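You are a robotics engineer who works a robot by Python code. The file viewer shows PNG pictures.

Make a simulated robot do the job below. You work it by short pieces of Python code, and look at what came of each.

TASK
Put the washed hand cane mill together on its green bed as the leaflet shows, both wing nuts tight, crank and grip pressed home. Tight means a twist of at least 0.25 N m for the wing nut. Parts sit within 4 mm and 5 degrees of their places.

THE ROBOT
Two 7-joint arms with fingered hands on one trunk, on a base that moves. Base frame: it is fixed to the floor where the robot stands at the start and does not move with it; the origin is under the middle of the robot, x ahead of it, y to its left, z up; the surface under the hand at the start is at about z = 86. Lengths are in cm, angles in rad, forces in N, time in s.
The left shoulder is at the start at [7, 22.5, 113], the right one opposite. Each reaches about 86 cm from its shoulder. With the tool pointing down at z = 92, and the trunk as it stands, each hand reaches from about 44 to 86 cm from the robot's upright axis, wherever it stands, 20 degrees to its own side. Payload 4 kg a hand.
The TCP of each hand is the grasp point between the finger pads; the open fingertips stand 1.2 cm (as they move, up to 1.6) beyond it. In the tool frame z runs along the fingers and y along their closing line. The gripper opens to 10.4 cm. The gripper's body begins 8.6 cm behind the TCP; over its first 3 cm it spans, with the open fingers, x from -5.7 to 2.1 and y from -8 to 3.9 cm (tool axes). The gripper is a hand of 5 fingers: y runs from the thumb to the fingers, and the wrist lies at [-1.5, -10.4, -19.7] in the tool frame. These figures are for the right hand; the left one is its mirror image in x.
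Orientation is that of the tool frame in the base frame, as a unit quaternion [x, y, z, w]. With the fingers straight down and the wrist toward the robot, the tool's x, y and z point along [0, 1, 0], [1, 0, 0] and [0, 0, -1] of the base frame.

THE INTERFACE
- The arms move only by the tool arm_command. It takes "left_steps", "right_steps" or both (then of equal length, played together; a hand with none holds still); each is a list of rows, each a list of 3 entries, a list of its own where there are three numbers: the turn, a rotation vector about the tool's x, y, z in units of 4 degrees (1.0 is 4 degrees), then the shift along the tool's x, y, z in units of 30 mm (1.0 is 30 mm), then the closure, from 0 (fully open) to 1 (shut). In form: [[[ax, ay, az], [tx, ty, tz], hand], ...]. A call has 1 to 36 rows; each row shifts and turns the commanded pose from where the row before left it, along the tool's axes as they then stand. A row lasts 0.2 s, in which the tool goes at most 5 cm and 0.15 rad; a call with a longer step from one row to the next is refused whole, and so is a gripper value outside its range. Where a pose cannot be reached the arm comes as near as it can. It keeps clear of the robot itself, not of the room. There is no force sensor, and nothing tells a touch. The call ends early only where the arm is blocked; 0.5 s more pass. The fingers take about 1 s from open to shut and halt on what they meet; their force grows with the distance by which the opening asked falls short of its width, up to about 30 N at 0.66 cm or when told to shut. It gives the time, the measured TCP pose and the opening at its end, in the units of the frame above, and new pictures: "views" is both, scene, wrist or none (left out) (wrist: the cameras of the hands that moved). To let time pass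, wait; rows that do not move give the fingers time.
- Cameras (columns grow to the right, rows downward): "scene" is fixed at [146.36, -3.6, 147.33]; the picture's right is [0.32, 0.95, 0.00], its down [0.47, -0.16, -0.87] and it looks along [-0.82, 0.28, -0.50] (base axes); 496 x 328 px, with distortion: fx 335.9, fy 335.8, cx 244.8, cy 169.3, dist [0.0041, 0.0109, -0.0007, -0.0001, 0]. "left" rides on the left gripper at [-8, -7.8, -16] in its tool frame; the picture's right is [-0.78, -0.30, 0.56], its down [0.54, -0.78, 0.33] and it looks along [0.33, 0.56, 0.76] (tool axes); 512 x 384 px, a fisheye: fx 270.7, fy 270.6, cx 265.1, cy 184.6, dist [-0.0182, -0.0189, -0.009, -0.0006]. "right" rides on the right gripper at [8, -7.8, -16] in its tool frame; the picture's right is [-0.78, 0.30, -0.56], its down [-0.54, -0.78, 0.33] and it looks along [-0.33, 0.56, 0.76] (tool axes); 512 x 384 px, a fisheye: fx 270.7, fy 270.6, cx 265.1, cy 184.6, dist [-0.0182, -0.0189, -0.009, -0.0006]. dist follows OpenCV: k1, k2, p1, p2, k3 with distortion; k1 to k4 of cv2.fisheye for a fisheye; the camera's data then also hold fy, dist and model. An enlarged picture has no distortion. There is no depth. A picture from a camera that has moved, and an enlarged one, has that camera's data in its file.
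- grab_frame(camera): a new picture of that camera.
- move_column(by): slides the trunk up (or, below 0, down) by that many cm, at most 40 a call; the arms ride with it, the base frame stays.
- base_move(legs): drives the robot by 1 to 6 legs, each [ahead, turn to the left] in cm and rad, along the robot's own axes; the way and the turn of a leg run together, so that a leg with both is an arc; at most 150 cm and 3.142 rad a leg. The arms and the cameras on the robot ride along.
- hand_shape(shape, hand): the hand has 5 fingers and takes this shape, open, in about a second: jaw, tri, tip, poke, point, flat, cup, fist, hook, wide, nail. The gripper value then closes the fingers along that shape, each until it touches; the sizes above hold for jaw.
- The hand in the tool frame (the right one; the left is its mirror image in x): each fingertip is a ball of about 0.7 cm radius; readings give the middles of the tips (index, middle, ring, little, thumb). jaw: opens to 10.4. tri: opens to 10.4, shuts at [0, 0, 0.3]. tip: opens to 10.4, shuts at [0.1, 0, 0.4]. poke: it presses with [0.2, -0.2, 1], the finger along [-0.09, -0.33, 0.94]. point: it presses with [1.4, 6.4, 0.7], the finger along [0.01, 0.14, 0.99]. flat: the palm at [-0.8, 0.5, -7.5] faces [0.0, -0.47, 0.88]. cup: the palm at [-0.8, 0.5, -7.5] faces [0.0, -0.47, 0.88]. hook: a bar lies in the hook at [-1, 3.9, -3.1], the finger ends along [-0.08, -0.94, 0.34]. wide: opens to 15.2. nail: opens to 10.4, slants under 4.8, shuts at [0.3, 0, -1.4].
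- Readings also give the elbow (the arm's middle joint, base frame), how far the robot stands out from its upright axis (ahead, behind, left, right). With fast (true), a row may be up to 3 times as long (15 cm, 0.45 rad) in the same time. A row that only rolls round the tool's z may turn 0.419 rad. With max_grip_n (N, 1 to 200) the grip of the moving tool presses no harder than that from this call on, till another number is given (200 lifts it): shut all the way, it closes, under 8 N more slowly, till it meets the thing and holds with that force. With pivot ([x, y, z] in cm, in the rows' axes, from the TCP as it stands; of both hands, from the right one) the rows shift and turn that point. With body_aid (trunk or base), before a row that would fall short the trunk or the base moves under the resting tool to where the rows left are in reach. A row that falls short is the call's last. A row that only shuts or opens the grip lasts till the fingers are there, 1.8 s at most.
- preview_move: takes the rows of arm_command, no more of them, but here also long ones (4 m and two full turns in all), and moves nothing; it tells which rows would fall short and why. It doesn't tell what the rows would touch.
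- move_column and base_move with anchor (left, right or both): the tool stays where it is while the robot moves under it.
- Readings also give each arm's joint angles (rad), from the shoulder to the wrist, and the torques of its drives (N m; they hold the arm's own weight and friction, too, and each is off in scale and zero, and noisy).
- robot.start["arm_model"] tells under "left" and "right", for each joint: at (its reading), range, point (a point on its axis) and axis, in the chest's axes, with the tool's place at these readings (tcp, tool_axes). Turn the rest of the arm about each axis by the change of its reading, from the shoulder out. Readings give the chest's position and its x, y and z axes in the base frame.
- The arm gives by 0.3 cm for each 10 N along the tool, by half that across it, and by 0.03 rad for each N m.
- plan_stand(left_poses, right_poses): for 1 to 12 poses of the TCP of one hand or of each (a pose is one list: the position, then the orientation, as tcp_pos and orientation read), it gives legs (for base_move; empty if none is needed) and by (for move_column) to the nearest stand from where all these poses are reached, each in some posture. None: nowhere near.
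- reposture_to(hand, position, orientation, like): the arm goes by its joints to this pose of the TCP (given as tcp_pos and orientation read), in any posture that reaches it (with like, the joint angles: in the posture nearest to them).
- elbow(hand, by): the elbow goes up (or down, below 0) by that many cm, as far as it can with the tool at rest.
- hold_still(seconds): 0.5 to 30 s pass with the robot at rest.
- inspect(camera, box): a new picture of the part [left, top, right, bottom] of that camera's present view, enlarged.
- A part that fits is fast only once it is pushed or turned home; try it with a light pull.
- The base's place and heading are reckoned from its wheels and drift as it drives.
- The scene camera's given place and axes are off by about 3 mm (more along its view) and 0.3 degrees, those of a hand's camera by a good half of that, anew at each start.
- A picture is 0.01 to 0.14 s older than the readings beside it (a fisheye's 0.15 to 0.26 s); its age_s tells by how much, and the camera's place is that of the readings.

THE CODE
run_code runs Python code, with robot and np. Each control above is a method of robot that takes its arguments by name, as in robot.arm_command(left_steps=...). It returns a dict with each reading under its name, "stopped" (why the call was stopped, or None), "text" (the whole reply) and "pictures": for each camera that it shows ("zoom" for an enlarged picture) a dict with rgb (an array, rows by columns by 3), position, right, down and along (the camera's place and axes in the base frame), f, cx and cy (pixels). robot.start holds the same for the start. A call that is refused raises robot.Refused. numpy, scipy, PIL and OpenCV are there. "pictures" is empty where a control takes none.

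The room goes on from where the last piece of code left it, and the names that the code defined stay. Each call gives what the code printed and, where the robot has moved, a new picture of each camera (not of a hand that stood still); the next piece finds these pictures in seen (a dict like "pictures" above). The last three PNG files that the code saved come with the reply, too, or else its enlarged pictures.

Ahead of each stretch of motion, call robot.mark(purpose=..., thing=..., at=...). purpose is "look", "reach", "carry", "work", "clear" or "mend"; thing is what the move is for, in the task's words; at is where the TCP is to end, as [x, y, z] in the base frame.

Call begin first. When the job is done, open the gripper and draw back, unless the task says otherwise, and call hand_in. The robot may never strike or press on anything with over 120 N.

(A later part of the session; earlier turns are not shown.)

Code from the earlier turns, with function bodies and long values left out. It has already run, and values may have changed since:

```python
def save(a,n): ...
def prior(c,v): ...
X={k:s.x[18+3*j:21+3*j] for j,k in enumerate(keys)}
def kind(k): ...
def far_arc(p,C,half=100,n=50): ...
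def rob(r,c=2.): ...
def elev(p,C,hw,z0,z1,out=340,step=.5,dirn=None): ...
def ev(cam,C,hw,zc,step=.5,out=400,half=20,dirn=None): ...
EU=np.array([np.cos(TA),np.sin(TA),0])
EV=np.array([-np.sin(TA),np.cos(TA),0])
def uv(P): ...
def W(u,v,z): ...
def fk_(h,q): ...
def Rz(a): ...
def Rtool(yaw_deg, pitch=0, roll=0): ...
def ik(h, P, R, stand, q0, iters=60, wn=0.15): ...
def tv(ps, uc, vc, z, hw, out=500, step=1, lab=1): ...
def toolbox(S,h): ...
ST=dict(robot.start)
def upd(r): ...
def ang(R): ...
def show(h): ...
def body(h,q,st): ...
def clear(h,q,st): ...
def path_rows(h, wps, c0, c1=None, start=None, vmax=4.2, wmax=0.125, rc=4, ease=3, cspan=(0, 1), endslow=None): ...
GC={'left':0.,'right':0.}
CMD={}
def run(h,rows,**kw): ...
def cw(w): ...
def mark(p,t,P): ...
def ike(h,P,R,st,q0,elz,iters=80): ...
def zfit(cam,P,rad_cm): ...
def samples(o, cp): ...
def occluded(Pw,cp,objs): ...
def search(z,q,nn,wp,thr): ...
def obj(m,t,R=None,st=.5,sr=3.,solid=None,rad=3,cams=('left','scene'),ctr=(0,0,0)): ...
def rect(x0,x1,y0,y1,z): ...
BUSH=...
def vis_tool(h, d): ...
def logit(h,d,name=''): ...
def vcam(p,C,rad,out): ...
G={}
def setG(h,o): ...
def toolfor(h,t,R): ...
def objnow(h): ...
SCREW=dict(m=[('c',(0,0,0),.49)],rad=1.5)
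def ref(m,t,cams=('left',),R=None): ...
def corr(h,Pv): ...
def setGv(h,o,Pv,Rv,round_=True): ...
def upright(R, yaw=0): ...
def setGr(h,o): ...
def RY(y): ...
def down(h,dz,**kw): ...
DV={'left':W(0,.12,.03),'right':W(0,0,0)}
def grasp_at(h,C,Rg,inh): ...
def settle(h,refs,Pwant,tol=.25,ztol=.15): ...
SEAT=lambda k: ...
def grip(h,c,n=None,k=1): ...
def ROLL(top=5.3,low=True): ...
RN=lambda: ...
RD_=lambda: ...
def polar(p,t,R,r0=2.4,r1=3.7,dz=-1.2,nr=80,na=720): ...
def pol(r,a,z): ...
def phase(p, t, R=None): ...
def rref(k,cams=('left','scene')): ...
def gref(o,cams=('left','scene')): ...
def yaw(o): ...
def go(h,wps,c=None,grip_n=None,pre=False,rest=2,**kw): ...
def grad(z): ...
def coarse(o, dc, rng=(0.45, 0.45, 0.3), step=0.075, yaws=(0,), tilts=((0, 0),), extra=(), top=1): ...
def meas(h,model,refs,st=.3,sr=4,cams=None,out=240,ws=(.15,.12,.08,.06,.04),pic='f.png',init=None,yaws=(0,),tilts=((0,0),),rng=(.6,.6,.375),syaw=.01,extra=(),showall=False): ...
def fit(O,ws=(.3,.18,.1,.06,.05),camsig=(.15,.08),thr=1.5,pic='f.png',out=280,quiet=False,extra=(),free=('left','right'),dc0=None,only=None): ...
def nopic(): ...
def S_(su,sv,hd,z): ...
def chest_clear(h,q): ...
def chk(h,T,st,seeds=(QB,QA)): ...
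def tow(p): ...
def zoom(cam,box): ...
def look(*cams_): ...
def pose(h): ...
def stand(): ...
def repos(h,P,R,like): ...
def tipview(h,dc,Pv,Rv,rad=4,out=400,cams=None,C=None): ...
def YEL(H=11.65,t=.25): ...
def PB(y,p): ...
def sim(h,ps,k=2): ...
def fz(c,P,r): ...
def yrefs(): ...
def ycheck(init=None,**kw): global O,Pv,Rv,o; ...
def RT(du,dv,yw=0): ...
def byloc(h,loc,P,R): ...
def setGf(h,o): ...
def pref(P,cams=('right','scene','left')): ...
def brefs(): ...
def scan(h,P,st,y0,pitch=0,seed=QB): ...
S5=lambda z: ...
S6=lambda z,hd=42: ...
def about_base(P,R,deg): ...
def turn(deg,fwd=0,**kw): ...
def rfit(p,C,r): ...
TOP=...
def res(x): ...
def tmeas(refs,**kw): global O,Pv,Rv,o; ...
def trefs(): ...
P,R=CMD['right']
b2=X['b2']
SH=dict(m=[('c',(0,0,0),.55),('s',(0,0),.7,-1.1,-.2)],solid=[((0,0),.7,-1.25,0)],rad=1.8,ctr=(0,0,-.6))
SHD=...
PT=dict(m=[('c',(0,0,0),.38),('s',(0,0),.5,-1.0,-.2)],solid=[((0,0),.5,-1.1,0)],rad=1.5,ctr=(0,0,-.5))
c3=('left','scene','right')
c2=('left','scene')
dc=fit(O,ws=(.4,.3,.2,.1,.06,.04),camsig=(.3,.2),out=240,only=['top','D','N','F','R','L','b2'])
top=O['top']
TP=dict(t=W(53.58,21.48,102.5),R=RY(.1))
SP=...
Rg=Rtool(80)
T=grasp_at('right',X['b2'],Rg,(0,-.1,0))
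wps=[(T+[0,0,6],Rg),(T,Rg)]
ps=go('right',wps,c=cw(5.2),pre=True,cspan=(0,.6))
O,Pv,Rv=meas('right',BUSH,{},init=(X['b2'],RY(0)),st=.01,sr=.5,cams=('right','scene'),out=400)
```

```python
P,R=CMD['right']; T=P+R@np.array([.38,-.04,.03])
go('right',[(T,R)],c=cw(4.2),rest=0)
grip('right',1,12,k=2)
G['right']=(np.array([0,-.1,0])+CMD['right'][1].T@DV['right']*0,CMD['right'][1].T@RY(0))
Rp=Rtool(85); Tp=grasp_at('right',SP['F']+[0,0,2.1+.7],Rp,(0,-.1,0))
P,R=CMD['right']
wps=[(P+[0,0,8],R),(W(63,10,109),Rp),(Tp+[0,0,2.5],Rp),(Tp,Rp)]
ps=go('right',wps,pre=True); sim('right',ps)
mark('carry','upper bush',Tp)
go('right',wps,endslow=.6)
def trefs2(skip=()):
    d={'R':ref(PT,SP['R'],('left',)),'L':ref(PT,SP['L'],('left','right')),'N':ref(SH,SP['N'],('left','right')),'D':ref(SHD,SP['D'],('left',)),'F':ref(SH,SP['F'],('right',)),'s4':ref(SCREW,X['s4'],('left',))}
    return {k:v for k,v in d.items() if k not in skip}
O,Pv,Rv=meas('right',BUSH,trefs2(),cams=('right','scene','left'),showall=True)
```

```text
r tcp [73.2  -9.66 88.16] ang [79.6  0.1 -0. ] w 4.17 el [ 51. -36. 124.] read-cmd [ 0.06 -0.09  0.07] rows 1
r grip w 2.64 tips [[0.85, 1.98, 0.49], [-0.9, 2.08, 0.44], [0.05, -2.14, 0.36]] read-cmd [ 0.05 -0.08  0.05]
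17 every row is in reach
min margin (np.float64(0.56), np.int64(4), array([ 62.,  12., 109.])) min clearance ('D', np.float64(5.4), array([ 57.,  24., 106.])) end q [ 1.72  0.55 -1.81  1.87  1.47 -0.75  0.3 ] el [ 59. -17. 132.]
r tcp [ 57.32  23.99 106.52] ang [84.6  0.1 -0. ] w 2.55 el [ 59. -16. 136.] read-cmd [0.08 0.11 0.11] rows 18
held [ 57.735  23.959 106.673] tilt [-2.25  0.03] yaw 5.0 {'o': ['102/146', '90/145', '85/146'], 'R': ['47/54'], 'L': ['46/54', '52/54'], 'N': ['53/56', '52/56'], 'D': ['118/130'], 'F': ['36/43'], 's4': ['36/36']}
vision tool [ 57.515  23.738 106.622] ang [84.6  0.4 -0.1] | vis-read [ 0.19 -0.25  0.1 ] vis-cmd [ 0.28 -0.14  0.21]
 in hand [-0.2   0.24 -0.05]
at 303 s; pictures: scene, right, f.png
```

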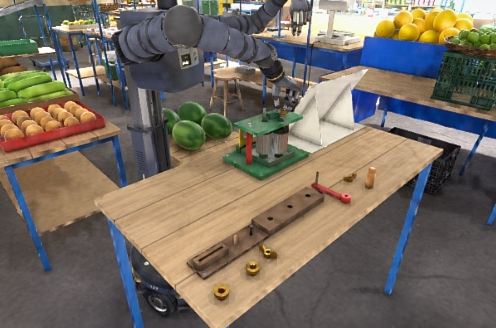

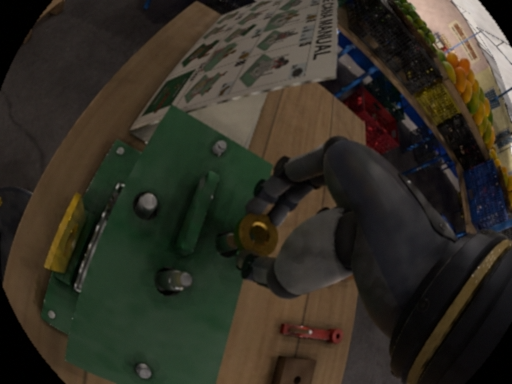

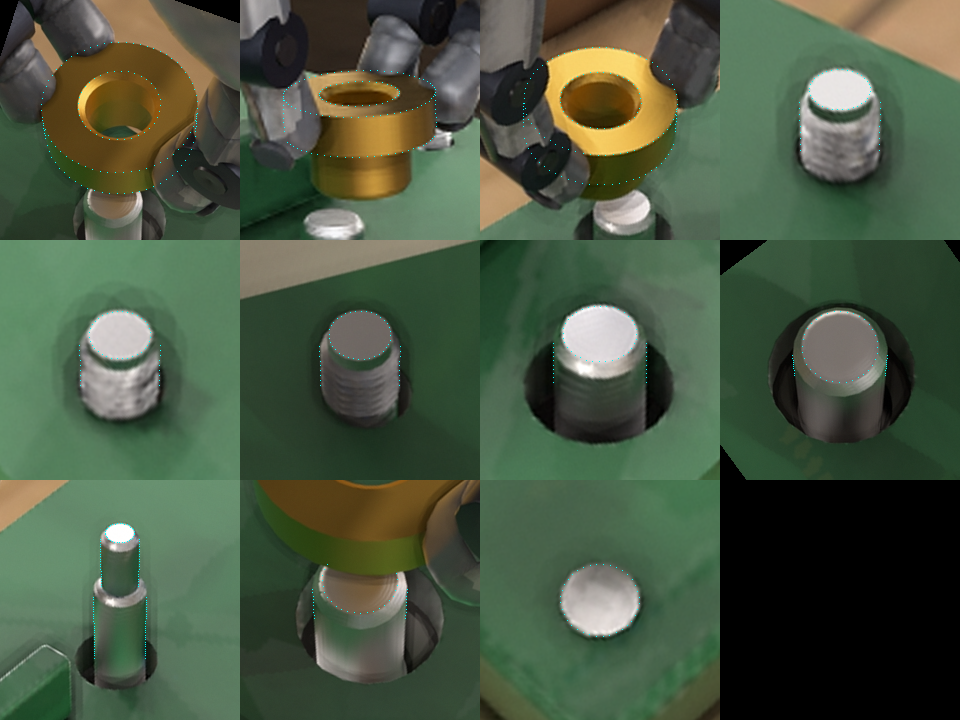

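```python
o=O['o']; setGr('right',o)
Tp=toolfor('right',W(57.2,23.70,106.1),RY(0)); print(ang(Tp[1]))
go('right',[Tp],vmax=.6)
O,Pv,Rv=meas('right',BUSH,trefs2(),cams=('right','scene','left'),out=330)
```

```text
[85.003 -2.255  0.028]
r tcp [ 56.91  23.66 105.92] ang [84.8 -1.8 -0. ] w 2.55 el [ 59. -17. 136.] read-cmd [0.22 0.04 0.06] rows 6
held [ 57.207  23.774 106.092] tilt [-0.33  0.02] yaw 0.0 {'o': ['102/145', '87/146', '93/146'], 'R': ['50/54'], 'L': ['49/54', '53/54'], 'N': ['53/56', '55/56'], 'D': ['119/130'], 'F': ['1/2'], 's4': ['36/36']}
vision tool [ 57.13   23.657 106.036] ang [84.76 -1.65 -0.02] | vis-read [ 0.22 -0.01  0.12] vis-cmd [0.44 0.04 0.18]
 in hand [-0.06  0.12 -0.06]
at 304 s; pictures: scene, right, f.png
```

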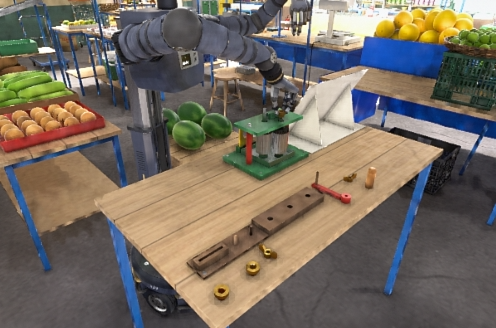

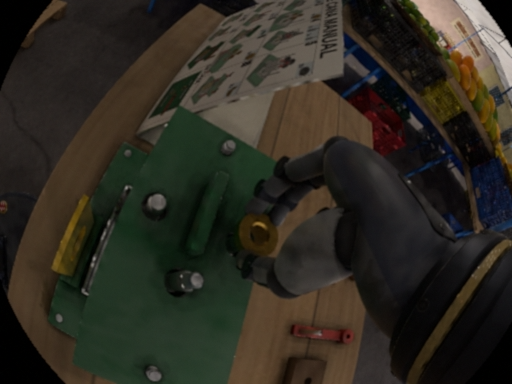

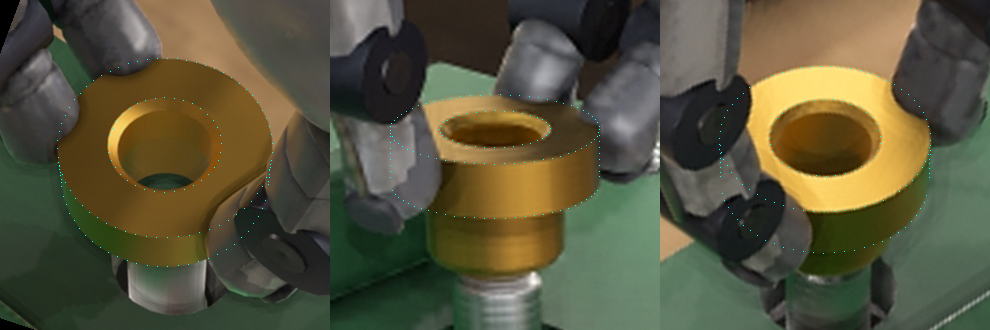

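```python
o=O['o']; setGr('right',o); P,R=CMD['right']; t0=o['t']
wps=[(P+W(57.21,23.72,105.3)-t0,R),(P+W(57.29,23.64,104.5)-t0,R),(P+W(57.29,23.64,103.68)-t0,R)]
mark('carry','upper bush',wps[-1][0])
go('right',wps,vmax=.5,rc=.3)
O,Pv,Rv=meas('right',BUSH,trefs2(('F',)),cams=('right','scene','left'),out=330,rng=(.3,.3,1.2))
```

```text
r tcp [ 57.09  23.44 103.52] ang [84.8 -1.8 -0. ] w 2.53 el [ 59. -16. 135.] read-cmd [ 0.32 -0.05  0.08] rows 9
held [ 57.224  23.627 103.635] tilt [-0.31 -0.04] yaw -0.0 {'o': ['115/145', '96/146', '99/146'], 'R': ['49/54'], 'L': ['48/54', '53/54'], 'N': ['52/56', '54/56'], 'D': ['119/130'], 's4': ['36/36']}
vision tool [ 57.226  23.403 103.668] ang [84.79 -1.66 -0.04] | vis-read [ 0.13 -0.03  0.15] vis-cmd [ 0.45 -0.08  0.22]
 in hand [0.02 0.22 0.03]
at 306 s; pictures: scene, right, f.png
```

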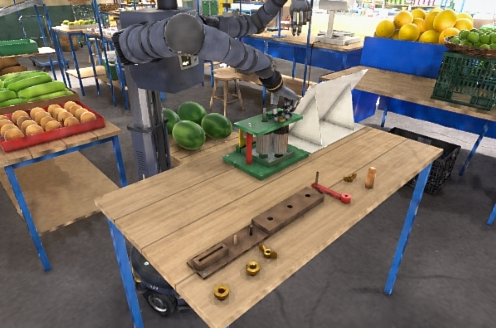

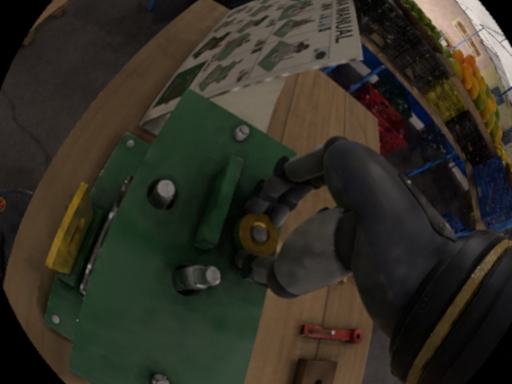

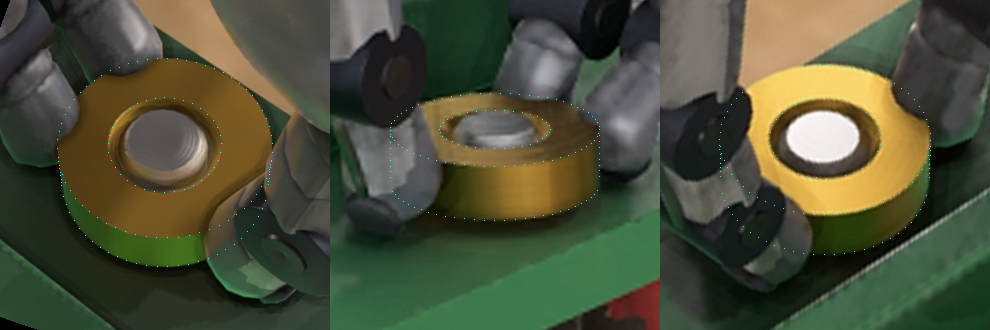

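```python
P,R=CMD['right']
mark('clear','upper bush',P+[0,0,6])
grip('right',cw(4.6),k=1)
DV['right']=W(.22,-.05,.15)-W(0,0,0)
Rg=Rtool(20); T=grasp_at('right',X['b5'],Rg,(0,.05,0))
wps=[(P+[0,0,6.5],R),(W(70,8,107),Rtool(65)),(T+[0,0,7],Rg),(T,Rg)]
ps=go('right',wps,c=cw(5.2),pre=True); sim('right',ps)
mark('reach','upper bush',T)
go('right',wps,c=cw(5.2),endslow=.6)
O,Pv,Rv=meas('right',BUSH,{},init=(X['b5'],RY(0)),st=.01,sr=.5,cams=('right','scene'),out=400)
look('left')
O2={'bF':obj(BUSH,W(57.25,23.65,103.4),st=.3,sr=2,cams=('left','scene'))}; O2.update({'R':ref(PT,SP['R']),'L':ref(PT,SP['L']),'s4':ref(SCREW,X['s4'])})
O2.update({'D':obj(SHD,SP['D'],st=.2,sr=.3,cams=c2),'N':obj(SH,SP['N'],st=.2,sr=.3,cams=c2)})
dc2=fit(O2,camsig=(.3,.2),pic='g.png',only=['bF'],out=330)
```

```text
r grip w 4.55 tips [[0.86, 3.0, 0.37], [-0.88, 3.1, 0.4], [-0.02, -3.16, 0.31]] read-cmd [ 0.33 -0.04  0.12]
23 every row is in reach
min margin (np.float64(0.55), np.int64(3), array([ 57.,  23., 104.])) min clearance ('D', np.float64(3.5), array([ 57.,  23., 104.])) end q [ 1.23  1.   -1.74  0.84  1.94 -0.48 -0.29] el [ 54. -32. 121.]
r tcp [ 90.82 -23.04  88.27] ang [19.8  0.4 -0.1] w 5.08 el [ 54. -32. 122.] read-cmd [ 0.01 -0.04  0.21] rows 24
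held [ 91.09  -23.186  87.84 ] tilt [-0.18 -0.13] yaw -0.0 {'o': ['136/145', '38/146']}
vision tool [ 90.982 -23.115  88.026] ang [19.78  0.44 -0.12] | vis-read [ 0.16 -0.08 -0.24] vis-cmd [ 0.18 -0.12 -0.04]
 in hand [-0.1   0.08  0.19]
bF [ 57.248  23.631 103.406] tilt [ 0.02 -0.04] yaw 0.04 {'left': '134/146', 'scene': '122/146'}
R {'left': '51/54'} L {'left': '47/54'} s4 {'left': '36/36'} D [ 53.459  18.964 107.304] tilt [-0.03 -0.04] yaw 0.0 {'left': '119/130', 'scene': '104/130'}
N [ 49.908  23.619 103.709] tilt [-0.11  0.05] yaw 0.0 {'left': '54/56', 'scene': '21/30'}
 cam left [-0.03 -0.1  -0.02] [-0.13 -0.07 -0.09]
at 313 s; pictures: scene, right, f.png, g.png
```

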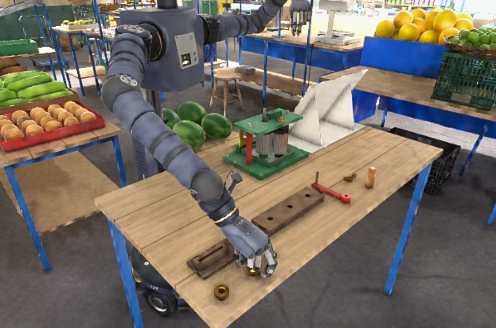

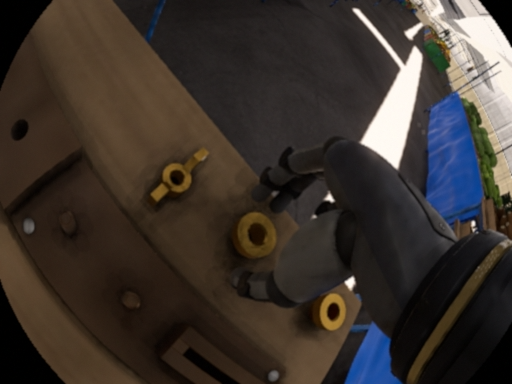

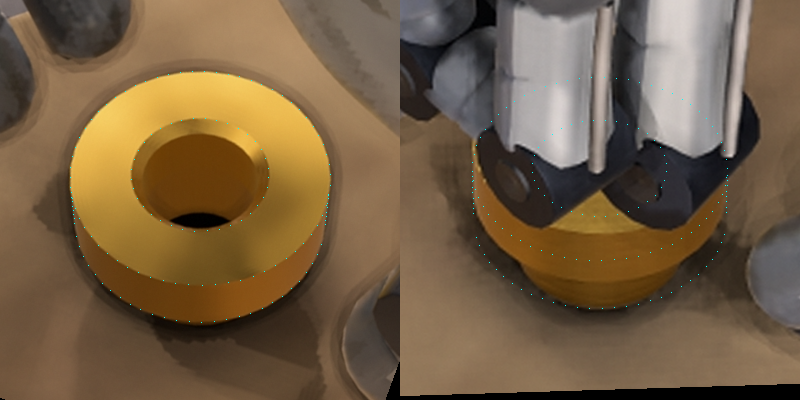

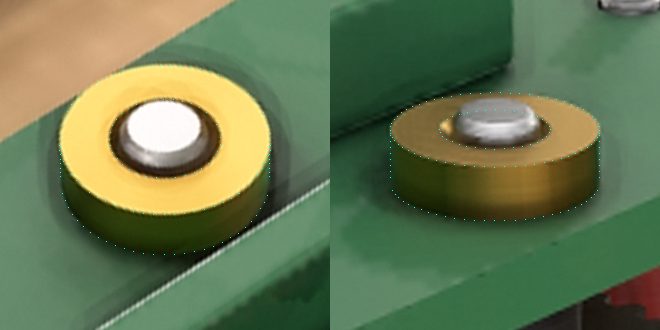

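```python
n2=W(89.6,-16.28,87.4)
ZN={'r1':zfit('right',n2,4.2)}; NREF={'r1':ref(BUSH,X['b5'],('right',))}; NREF['r1']['z']={'right':zfit('right',X['b5'],2.8)}
P,R=CMD['right']; T=P+R@np.array([-.08,0.03,.15])
go('right',[(T,R)],c=cw(4.2),rest=0)
grip('right',1,12,k=2)
G['right']=(np.array([0,.1,0]),CMD['right'][1].T@RY(0))
DV['right']=W(.3,-.1,.2)-W(0,0,0)
Rp=Rtool(80); Tp=grasp_at('right',SP['N']+[0,0,2.1+.5],Rp,(0,.15,0))
P,R=CMD['right']
wps=[(P+[0,0,8],R),(W(64,8,112),Rtool(65)),(Tp+[0,0,5.5],Rp),(Tp,Rp)]
ps=go('right',wps,pre=True); sim('right',ps)
print([uv(p).round(1) for p,_ in ps[-10:]])
save(ZN['r1']['rgb'],'a.png')
```

```text
r tcp [ 90.97 -23.15  88.04] ang [19.8  0.4  0.1] w 4.42 el [ 54. -32. 122.] read-cmd [ 0.1  -0.08  0.13] rows 1
r grip w 2.49 tips [[0.92, 1.94, 0.41], [-0.88, 1.93, 0.38], [0.0, -2.13, 0.28]] read-cmd [ 0.1  -0.09  0.13]
24 every row is in reach
min margin (np.float64(0.37), np.int64(4), array([ 56.,  17., 112.])) min clearance ('D', np.float64(4.2), array([ 50.,  24., 106.])) end q [ 1.65  0.51 -1.73  2.11  1.13 -0.92  0.76] el [ 60. -16. 130.]
[array([ 66.7,   4.8, 110.4]), array([ 64.2,   7.7, 111.5]), array([ 61.5,  10.7, 111.9]), array([ 58.7,  13.7, 111.9]), array([ 55.9,  16.7, 111.8]), array([ 53.2,  19.7, 111.7]), array([ 50.5,  22.6, 111.4]), array([ 49.6,  23.6, 109.2]), array([ 49.6,  23.6, 107. ]), array([ 49.6,  23.6, 106.1])]
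at 315 s; pictures: scene, right, a.png
```

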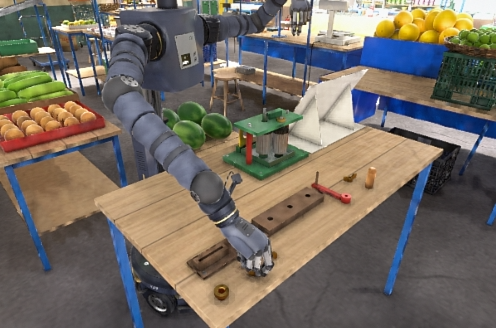

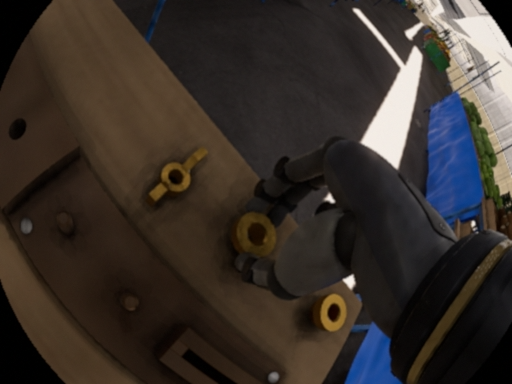

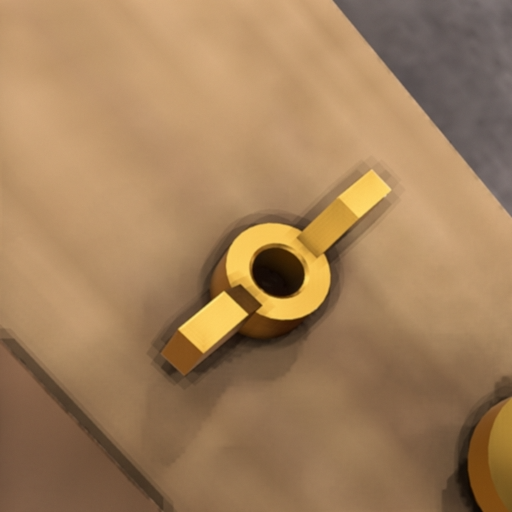

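```python
mark('carry','upper bush',Tp)
go('right',wps,endslow=.6)
def trefs2(skip=()):
    d={'R':ref(PT,SP['R'],('left',)),'L':ref(PT,SP['L'],('left','right')),'s4':ref(SCREW,X['s4'],('left','right')),'s3':ref(SCREW,X['s3'],('left','right'))}
    return {k:v for k,v in d.items() if k not in skip}
O,Pv,Rv=meas('right',BUSH,trefs2(),cams=('right','scene','left'),showall=True)
```

```text
r tcp [ 49.73  23.62 106.22] ang [79.8  0.4  0. ] w 2.47 el [ 59. -15. 136.] read-cmd [0.15 0.04 0.11] rows 25
held [ 49.745  23.694 106.388] tilt [-0.25  0.73] yaw 60.0 {'o': ['111/146', '74/145', '89/146'], 'R': ['19/54'], 'L': ['46/54', '3/54'], 's4': ['36/36', '36/36'], 's3': ['36/36', '36/36']}
vision tool [ 49.901  23.492 106.345] ang [79.83  0.33 -0.07] | vis-read [ 0.18 -0.13  0.13] vis-cmd [ 0.33 -0.09  0.24]
 in hand [ 0.19  0.17 -0.04]
at 320 s; pictures: scene, right, f.png
```

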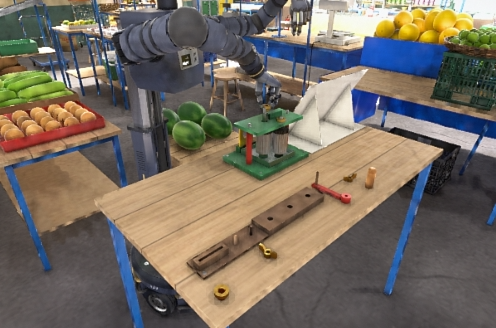

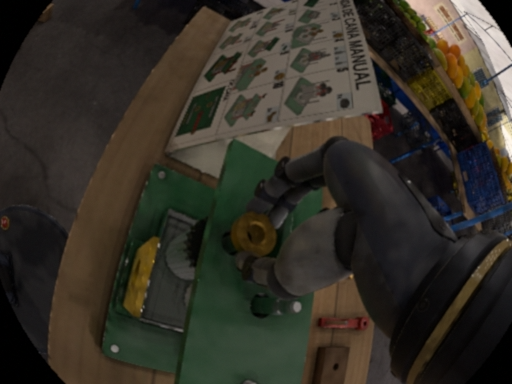

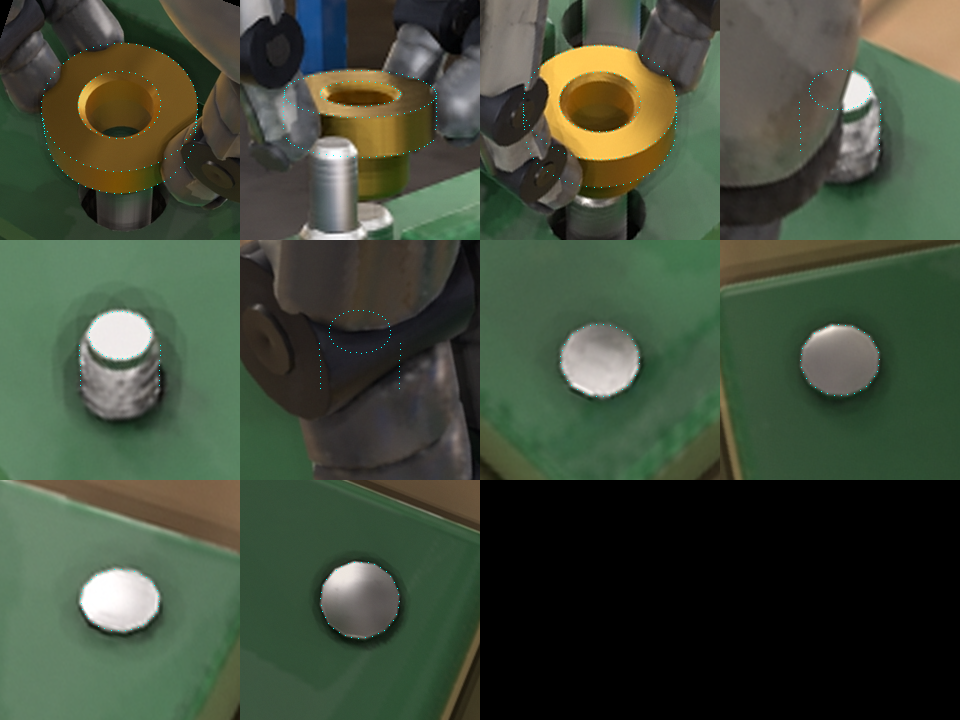

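```python
o=O['o']; setGr('right',o)
wps=[toolfor('right',W(*p),RY(0)) for p in[(49.91,23.6,106.0),(49.91,23.6,105.3),(49.85,23.6,104.5),(49.85,23.6,103.68)]]
mark('carry','upper bush',wps[-1][0])
go('right',wps,vmax=.5,rc=.3)
O,Pv,Rv=meas('right',BUSH,trefs2(('R','L')),cams=('right','scene','left'),out=330,rng=(.3,.3,1.2))
```

```text
r tcp [ 49.89  23.43 103.41] ang [79.8 -0.   0.4] w 2.48 el [ 59. -15. 134.] read-cmd [ 0.22 -0.06  0.01] rows 10
held [ 49.894  23.644 103.698] tilt [1.   0.57] yaw -0.0 {'o': ['113/145', '40/145', '99/146'], 's4': ['36/36', '36/36'], 's3': ['36/36', '36/36']}
vision tool [ 50.112  23.506 103.547] ang [79.86  0.13  0.34] | vis-read [0.22 0.07 0.14] vis-cmd [0.43 0.01 0.15]
 in hand [ 0.24  0.1  -0.15]
at 322 s; pictures: scene, right, f.png
```

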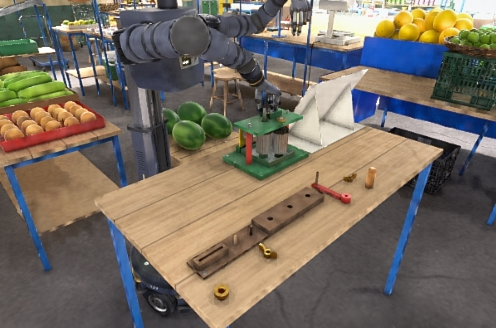

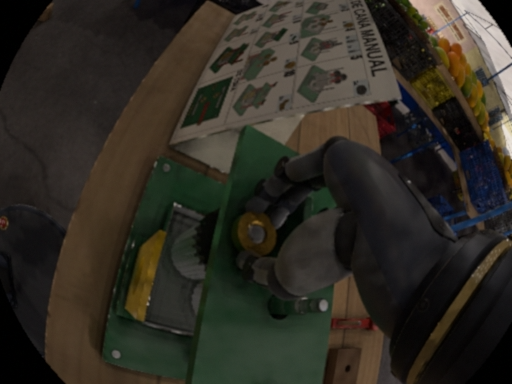

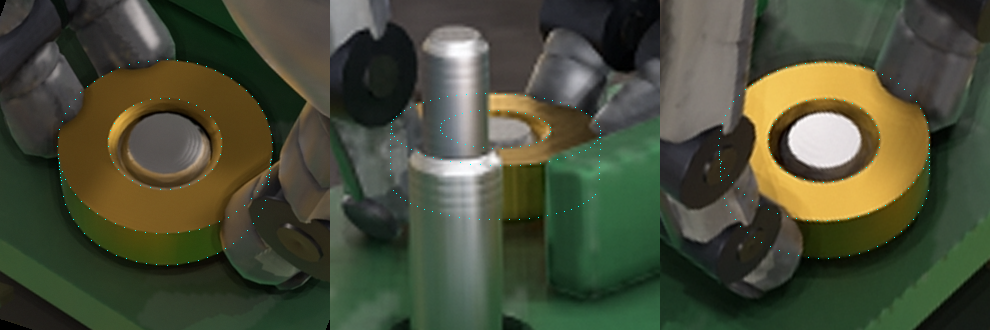

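```python
P,R=CMD['right']
mark('clear','upper bush',P+[0,0,6])
grip('right',cw(4.5),k=1)
DV['right']=W(.2,-.08,.2)-W(0,0,0)
Rg=Rtool(10); T=grasp_at('right',X['b6'],Rg,(0,.05,-.05))
wps=[(P+[0,0,8.5],R),(W(64,5,111),Rtool(60)),(T+[0,0,7],Rg),(T,Rg)]
ps=go('right',wps,c=cw(5.2),pre=True); sim('right',ps); print([uv(p).round(1) for p,_ in ps[:8]])
mark('reach','upper bush',T)
go('right',wps,c=cw(5.2),endslow=.6)
O,Pv,Rv=meas('right',BUSH,{},init=(X['b6'],RY(0)),st=.01,sr=.5,cams=('right',),out=400)
look('left','scene')
O2={'bN':obj(BUSH,W(49.85,23.65,103.4),st=.3,sr=2,cams=('left','scene'))}; O2.update({'R':ref(PT,SP['R']),'L':ref(PT,SP['L']),'s4':ref(SCREW,X['s4'])})
O2.update({'D':obj(SHD,SP['D'],st=.2,sr=.3,cams=c2),'top':obj(TOP,TP['t'],RY(0),st=.2,sr=.5,cams=c2)})
dc2=fit(O2,camsig=(.3,.2),pic='g.png',only=['bN'],out=330)
```

```text
r grip w 4.44 tips [[0.9, 3.06, 0.41], [-0.82, 2.9, 0.42], [0.02, -2.89, 0.24]] read-cmd [ 0.2  -0.11  0.02]
26 every row is in reach
min margin (np.float64(0.34), np.int64(4), array([ 59.,  12., 111.])) min clearance ('D', np.float64(2.4), array([ 50.,  23., 104.])) end q [ 1.15  1.01 -1.67  0.6   2.13 -0.52 -0.46] el [ 53. -32. 120.]
[array([ 49.7,  23.5, 104.3]), array([ 49.7,  23.5, 106.6]), array([ 49.9,  23.2, 109.9]), array([ 51.3,  21.4, 111.7]), array([ 53.7,  18.3, 111.6]), array([ 56.2,  15. , 111.5]), array([ 58.8,  11.7, 111.3]), array([ 61.3,   8.5, 111.2])]
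r tcp [ 91.19 -33.08  88.09] ang [ 9.6  0.2 -0.1] w 5.14 el [ 53. -33. 122.] read-cmd [ 0.02 -0.31  0.13] rows 27
held [ 91.351 -32.812  88.064] tilt [-0.09  0.02] yaw 0.0 {'o': ['138/146']}
vision tool [ 91.254 -33.117  87.967] ang [ 9.63  0.21 -0.1 ] | vis-read [ 0.06 -0.03 -0.12] vis-cmd [ 0.08 -0.34  0.  ]
 in hand [ 0.28  0.15 -0.1 ]
bN [ 49.867  23.593 103.366] tilt [-0.36  0.12] yaw 0.0 {'left': '128/145', 'scene': '60/71'}
R {'left': '35/54'} L {'left': '36/54'} s4 {'left': '36/36'} D [ 53.465  18.917 107.277] tilt [-0.18 -0.11] yaw -0.0 {'left': '121/130', 'scene': '102/130'}
top [ 53.616  21.418 102.508] tilt [-0.08  0.04] yaw 0.07 {'left': '192/329', 'scene': '158/316'}
 cam left [ 0.05 -0.51 -0.11] [ 0.26  0.06 -0.32]
at 329 s; pictures: scene, right, f.png, g.png
```

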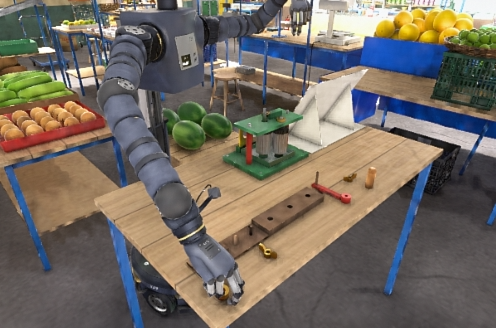

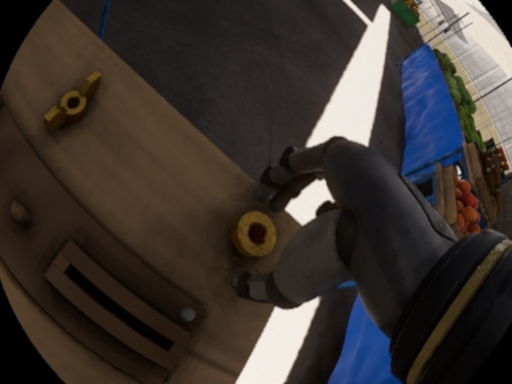

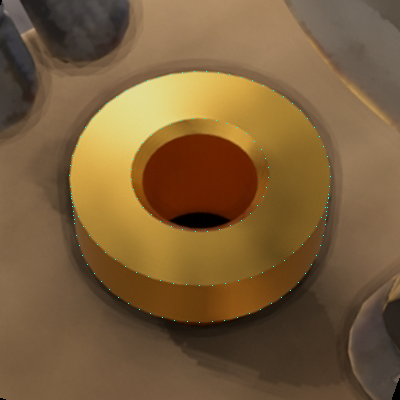

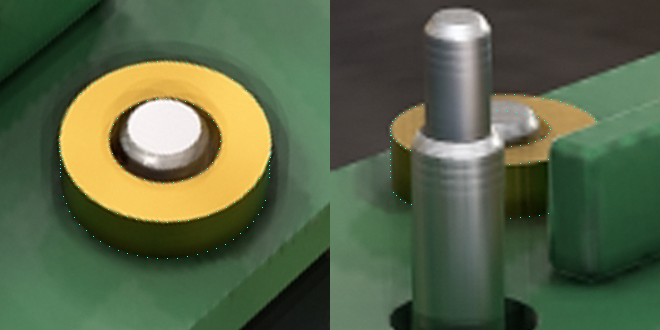

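```python
P,R=CMD['right']; T=P+R@np.array([.33,0.1,-.08])
go('right',[(T,R)],c=cw(4.2),rest=0)
grip('right',1,12,k=2)
G['right']=(np.array([0,.1,0]),CMD['right'][1].T@RY(0))
DV['right']=W(.3,-.1,.22)-W(0,0,0)
Rp=Rtool(10); Tp=grasp_at('right',SP['D']+[0,0,2.1+.5],Rp,(0,.15,0))
P,R=CMD['right']
wps=[(P+[0,0,8],R),(W(64,5,112),Rp),(Tp+[0,0,2.5],Rp),(Tp,Rp)]
ps=go('right',wps,pre=True); sim('right',ps)
mark('carry','upper bush',Tp)
go('right',wps,endslow=.6)
def trefs3(): return {'L':ref(PT,SP['L'],('left','right')),'s4':ref(SCREW,X['s4'],('left',)),'bN':ref(BUSH,W(49.87,23.61,103.4),('left','right')),'bF':ref(BUSH,W(57.25,23.63,103.4),('left','right'))}
O,Pv,Rv=meas('right',BUSH,trefs3(),cams=('right','scene','left'),showall=True)
```

```text
r tcp [ 91.1  -32.61  88.3 ] ang [ 9.6  0.2 -0.1] w 4.54 el [ 53. -33. 122.] read-cmd [-0.11 -0.18  0.26] rows 1
r grip w 2.69 tips [[0.87, 1.79, 0.39], [-0.71, 2.1, 0.42], [0.0, -2.22, 0.28]] read-cmd [-0.12 -0.19  0.23]
24 every row is in reach
min margin (np.float64(0.27), np.int64(4), array([ 60.,  10., 112.])) min clearance ('D', np.float64(7.7), array([ 53.,  19., 110.])) end q [ 1.86  0.32 -1.78  2.16  1.16 -1.62  2.06] el [ 58. -10. 137.]
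r tcp [ 53.2   19.04 109.79] ang [ 9.6  0.2 -0.1] w 2.57 el [ 58. -11. 138.] read-cmd [0.18 0.02 0.13] rows 24
held [ 53.478  18.769 109.727] tilt [ 0.01 -1.91] yaw 0.0 {'o': ['101/145', '93/145', '94/145'], 'L': ['44/54', '50/54'], 's4': ['36/36'], 'bN': ['128/145', '138/145'], 'bF': ['135/146', '136/145']}
vision tool [ 53.173  18.864 109.789] ang [ 9.71 -0.01 -0.24] | vis-read [-0.03 -0.18 -0.  ] vis-cmd [ 0.15 -0.16  0.13]
 in hand [-0.14  0.29  0.06]
at 336 s; pictures: scene, right, f.png
```

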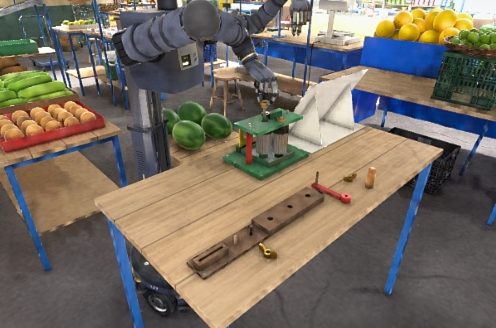

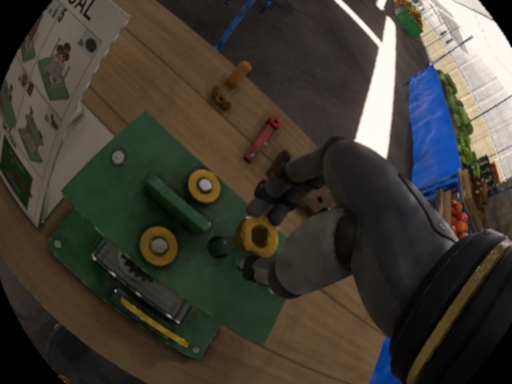

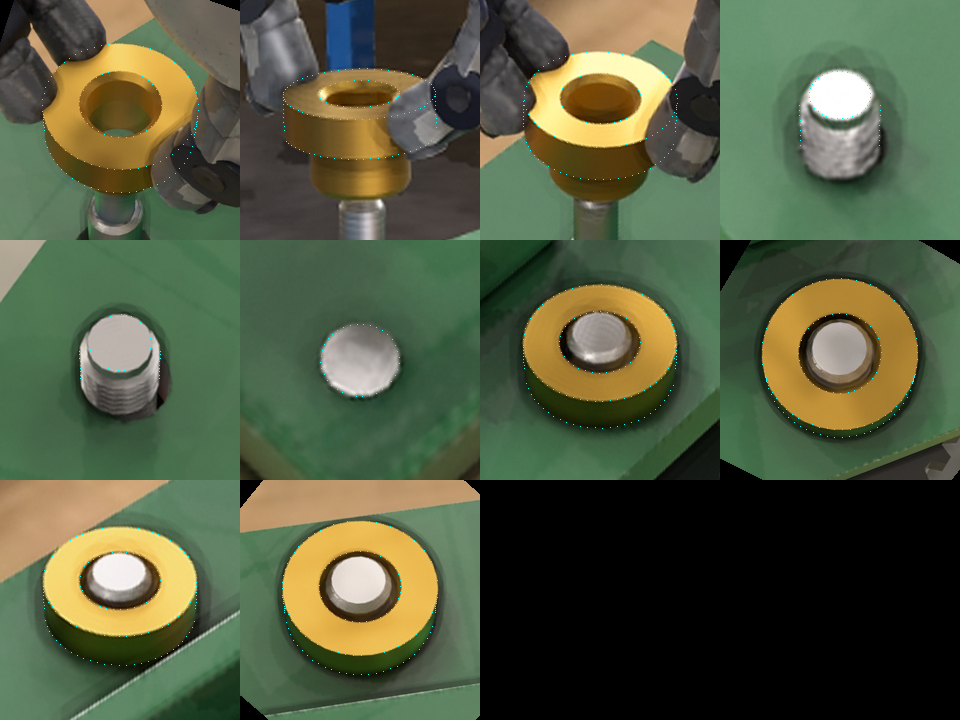

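```python
o=O['o']; setGr('right',o)
wps=[toolfor('right',W(*p),RY(0)) for p in[(53.47,18.97,109.5),(53.47,18.97,107.6)]]
Pend=toolfor('right',W(53.56,18.94,103.68),RY(0))[0]
mark('carry','upper bush',Pend)
go('right',wps,vmax=.6,rc=.3)
O,Pv,Rv=meas('right',BUSH,trefs3(),cams=('right','scene','left'),out=330)
```

```text
r tcp [ 53.19  19.22 107.62] ang [ 9.6  0.3 -1.8] w 2.57 el [ 58.  -9. 137.] read-cmd [ 0.18 -0.    0.1 ] rows 8
held [ 53.54   18.976 107.588] tilt [ 0.09 -0.21] yaw 0.0 {'o': ['99/145', '96/145', '93/145'], 'L': ['44/54', '50/54'], 's4': ['36/36'], 'bN': ['128/145', '137/145'], 'bF': ['136/146', '138/145']}
vision tool [ 53.341  19.069 107.739] ang [ 9.64  0.28 -1.8 ] | vis-read [ 0.15 -0.15  0.12] vis-cmd [ 0.33 -0.15  0.22]
 in hand [-0.12  0.18  0.15]
at 338 s; pictures: scene, right, f.png
```

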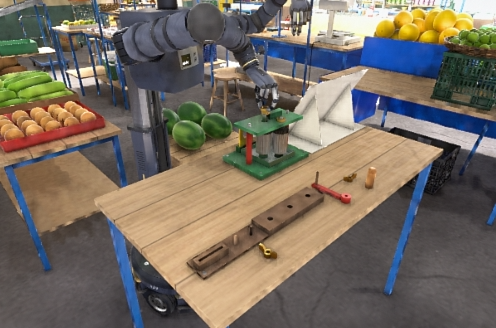

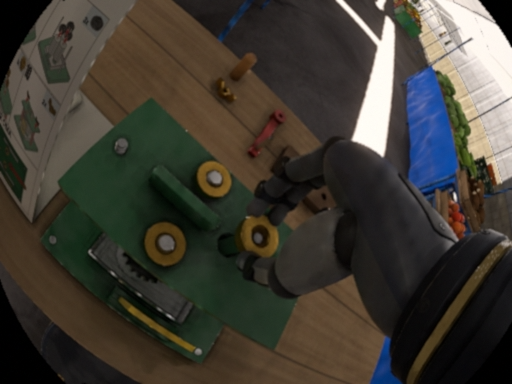

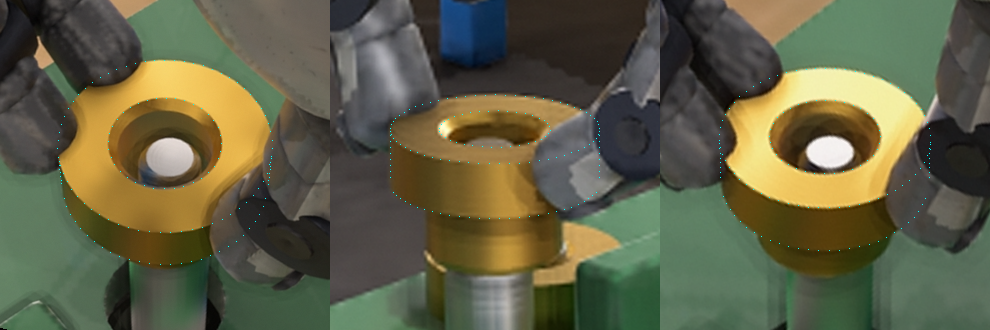

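```python
o=O['o']; P,R=CMD['right']; t0=o['t']
wps=[(P+W(*p)-t0,R) for p in[(53.46,18.95,107.0),(53.46,18.97,105.2),(53.52,18.97,104.5),(53.52,18.97,103.7)]]
go('right',wps,vmax=.6,rc=.3)
O,Pv,Rv=meas('right',BUSH,trefs3(),cams=('right','scene','left'),out=330,rng=(.3,.3,1.2),init=(W(53.55,18.95,103.7),RY(0)))
```

```text
r tcp [ 53.2   19.37 104.14] ang [ 9.7  0.4 -1.7] w 2.65 el [ 59.  -8. 135.] read-cmd [0.21 0.15 0.5 ] rows 11
held [ 53.552  19.053 104.534] tilt [2.9  0.89] yaw -0.0 {'o': ['92/146', '76/145', '88/146'], 'L': ['38/54', '52/54'], 's4': ['36/36'], 'bN': ['128/145', '140/145'], 'bF': ['140/146', '139/145']}
vision tool [ 53.263  19.275 104.301] ang [ 9.78  0.36 -1.75] | vis-read [ 0.06 -0.09  0.16] vis-cmd [0.27 0.06 0.67]
 in hand [-0.27  0.25 -0.22]
at 340 s; pictures: scene, right, f.png
```

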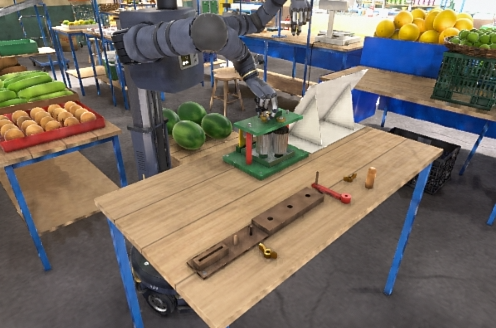

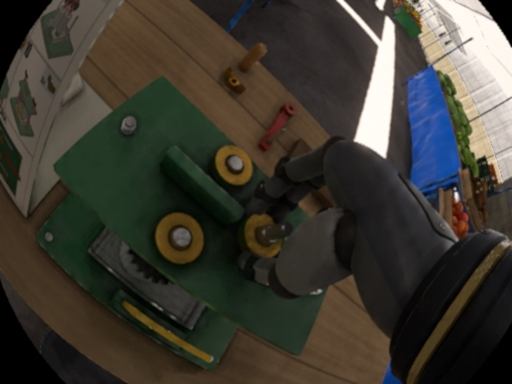

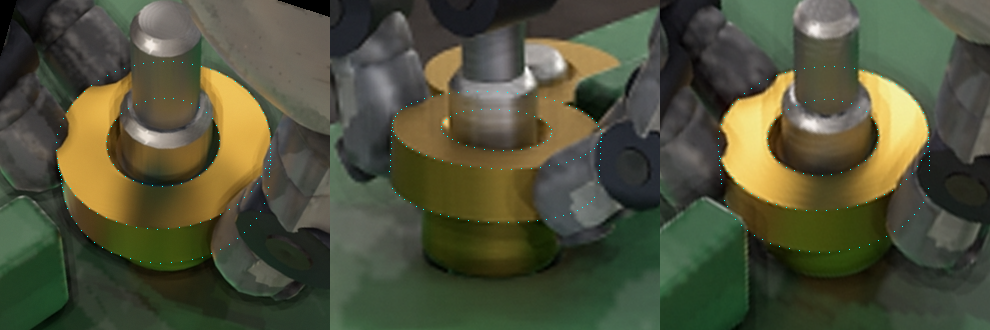

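```python
P,R=CMD['right']
mark('mend','upper bush',P)
sh=.22*EU-.25*EV
go('right',[(P+[0,0,.5]+.3*sh,R),(P+[0,0,.5]+sh,R),(P+[0,0,.15]+sh,R)],vmax=.4,rc=.1)
O,Pv,Rv=meas('right',BUSH,trefs3(),cams=('right','scene','left'),out=330,rng=(.3,.3,.9),init=(W(53.6,18.95,104.2),RY(0)))
```

```text
r tcp [ 53.38  19.07 103.91] ang [ 9.6  0.2 -1.7] w 2.57 el [ 59.  -9. 135.] read-cmd [0.16 0.1  0.12] rows 7
held [ 53.633  18.87  104.154] tilt [ 2.32 -0.67] yaw 0.0 {'o': ['96/145', '78/145', '76/145'], 'L': ['45/54', '51/54'], 's4': ['36/36'], 'bN': ['127/145', '141/146'], 'bF': ['137/146', '138/145']}
vision tool [ 53.38   19.015 103.999] ang [ 9.66  0.23 -1.63] | vis-read [ 0.   -0.06  0.09] vis-cmd [0.17 0.05 0.21]
 in hand [-0.19  0.23 -0.15]
at 342 s; pictures: scene, f.png
```

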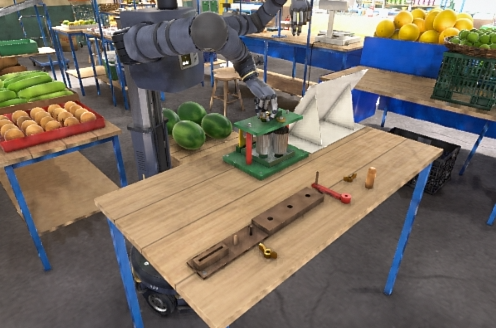

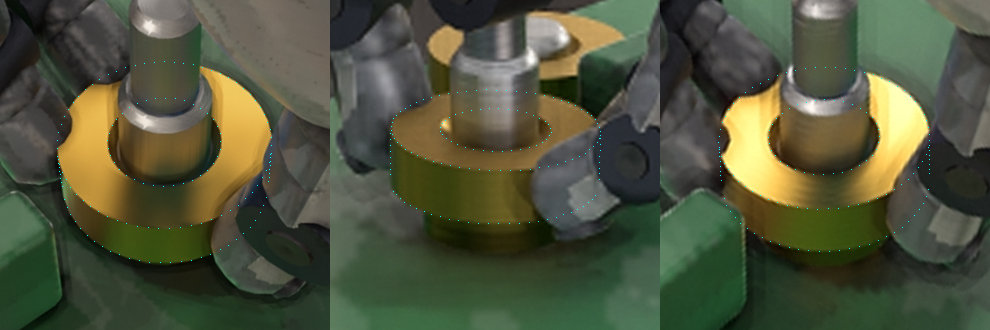

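```python
o=O['o']; setGr('right',o)
T=toolfor('right',W(53.58,18.92,103.62),RY(0))
mark('carry','upper bush',T[0])
go('right',[T],vmax=.4)
O,Pv,Rv=meas('right',BUSH,trefs3(),cams=('right','scene','left'),out=330,rng=(.3,.3,.6))
```

```text
r tcp [ 53.34  19.06 103.57] ang [ 9.7  2.2 -2.5] w 2.57 el [ 59.  -8. 134.] read-cmd [0.16 0.04 0.34] rows 6
held [ 53.633  18.881 103.844] tilt [ 0.41 -0.22] yaw 0.0 {'o': ['98/145', '75/145', '78/145'], 'L': ['48/54', '53/54'], 's4': ['36/36'], 'bN': ['130/145', '142/146'], 'bF': ['136/146', '141/145']}
vision tool [ 53.515  18.868 103.748] ang [ 9.9   2.26 -2.52] | vis-read [ 0.18 -0.19  0.18] vis-cmd [ 0.34 -0.14  0.51]
 in hand [-0.01  0.12 -0.09]
at 343 s; pictures: scene, right, f.png
```

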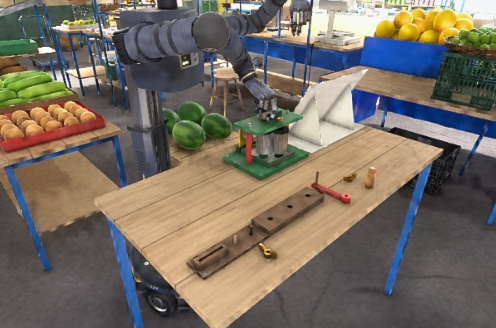

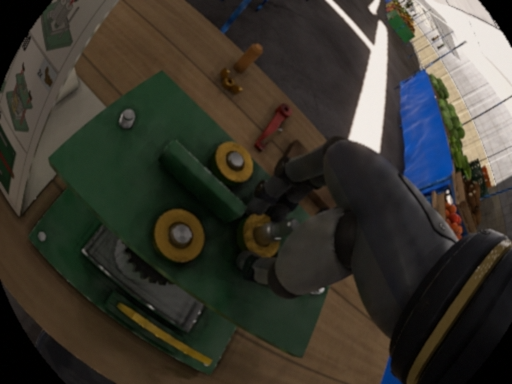

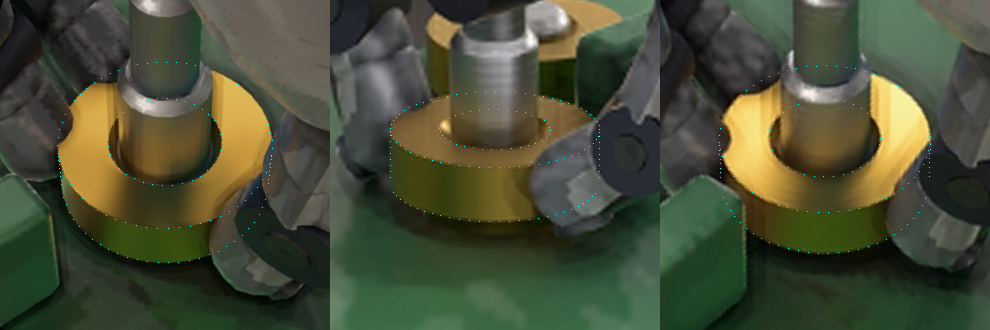

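```python
P,R=CMD['right']
go('right',[(P-[0,0,.2]-.06*EU+.04*EV,R)],vmax=.4,rest=0)
mark('clear','upper bush',P+[0,0,7])
grip('right',cw(4.4),k=2)
O,Pv,Rv=meas('right',BUSH,trefs3(),cams=('right','scene','left'),out=330,rng=(.3,.3,.6))
```

```text
r tcp [ 53.19  19.13 103.52] ang [ 9.8  2.6 -2.6] w 2.57 el [ 59.  -7. 134.] read-cmd [0.07 0.08 0.49] rows 2
r grip w 4.3 tips [[0.88, 2.84, 0.42], [-0.88, 2.56, 0.38], [-0.03, -2.57, 0.17]] read-cmd [ 0.11 -0.05  0.54]
held [ 53.437  18.952 103.394] tilt [-0.7  -0.14] yaw -0.0 {'o': ['123/145', '79/145', '97/145'], 'L': ['20/54', '43/54'], 's4': ['36/36'], 'bN': ['124/145', '130/146'], 'bF': ['141/146', '141/145']}
vision tool [ 53.392  18.943 103.634] ang [ 9.65  2.04 -2.75] | vis-read [ 0.17 -0.05  0.06] vis-cmd [ 0.28 -0.11  0.6 ]
 in hand [0.01 0.04 0.24]
at 346 s; pictures: scene, right, f.png
```

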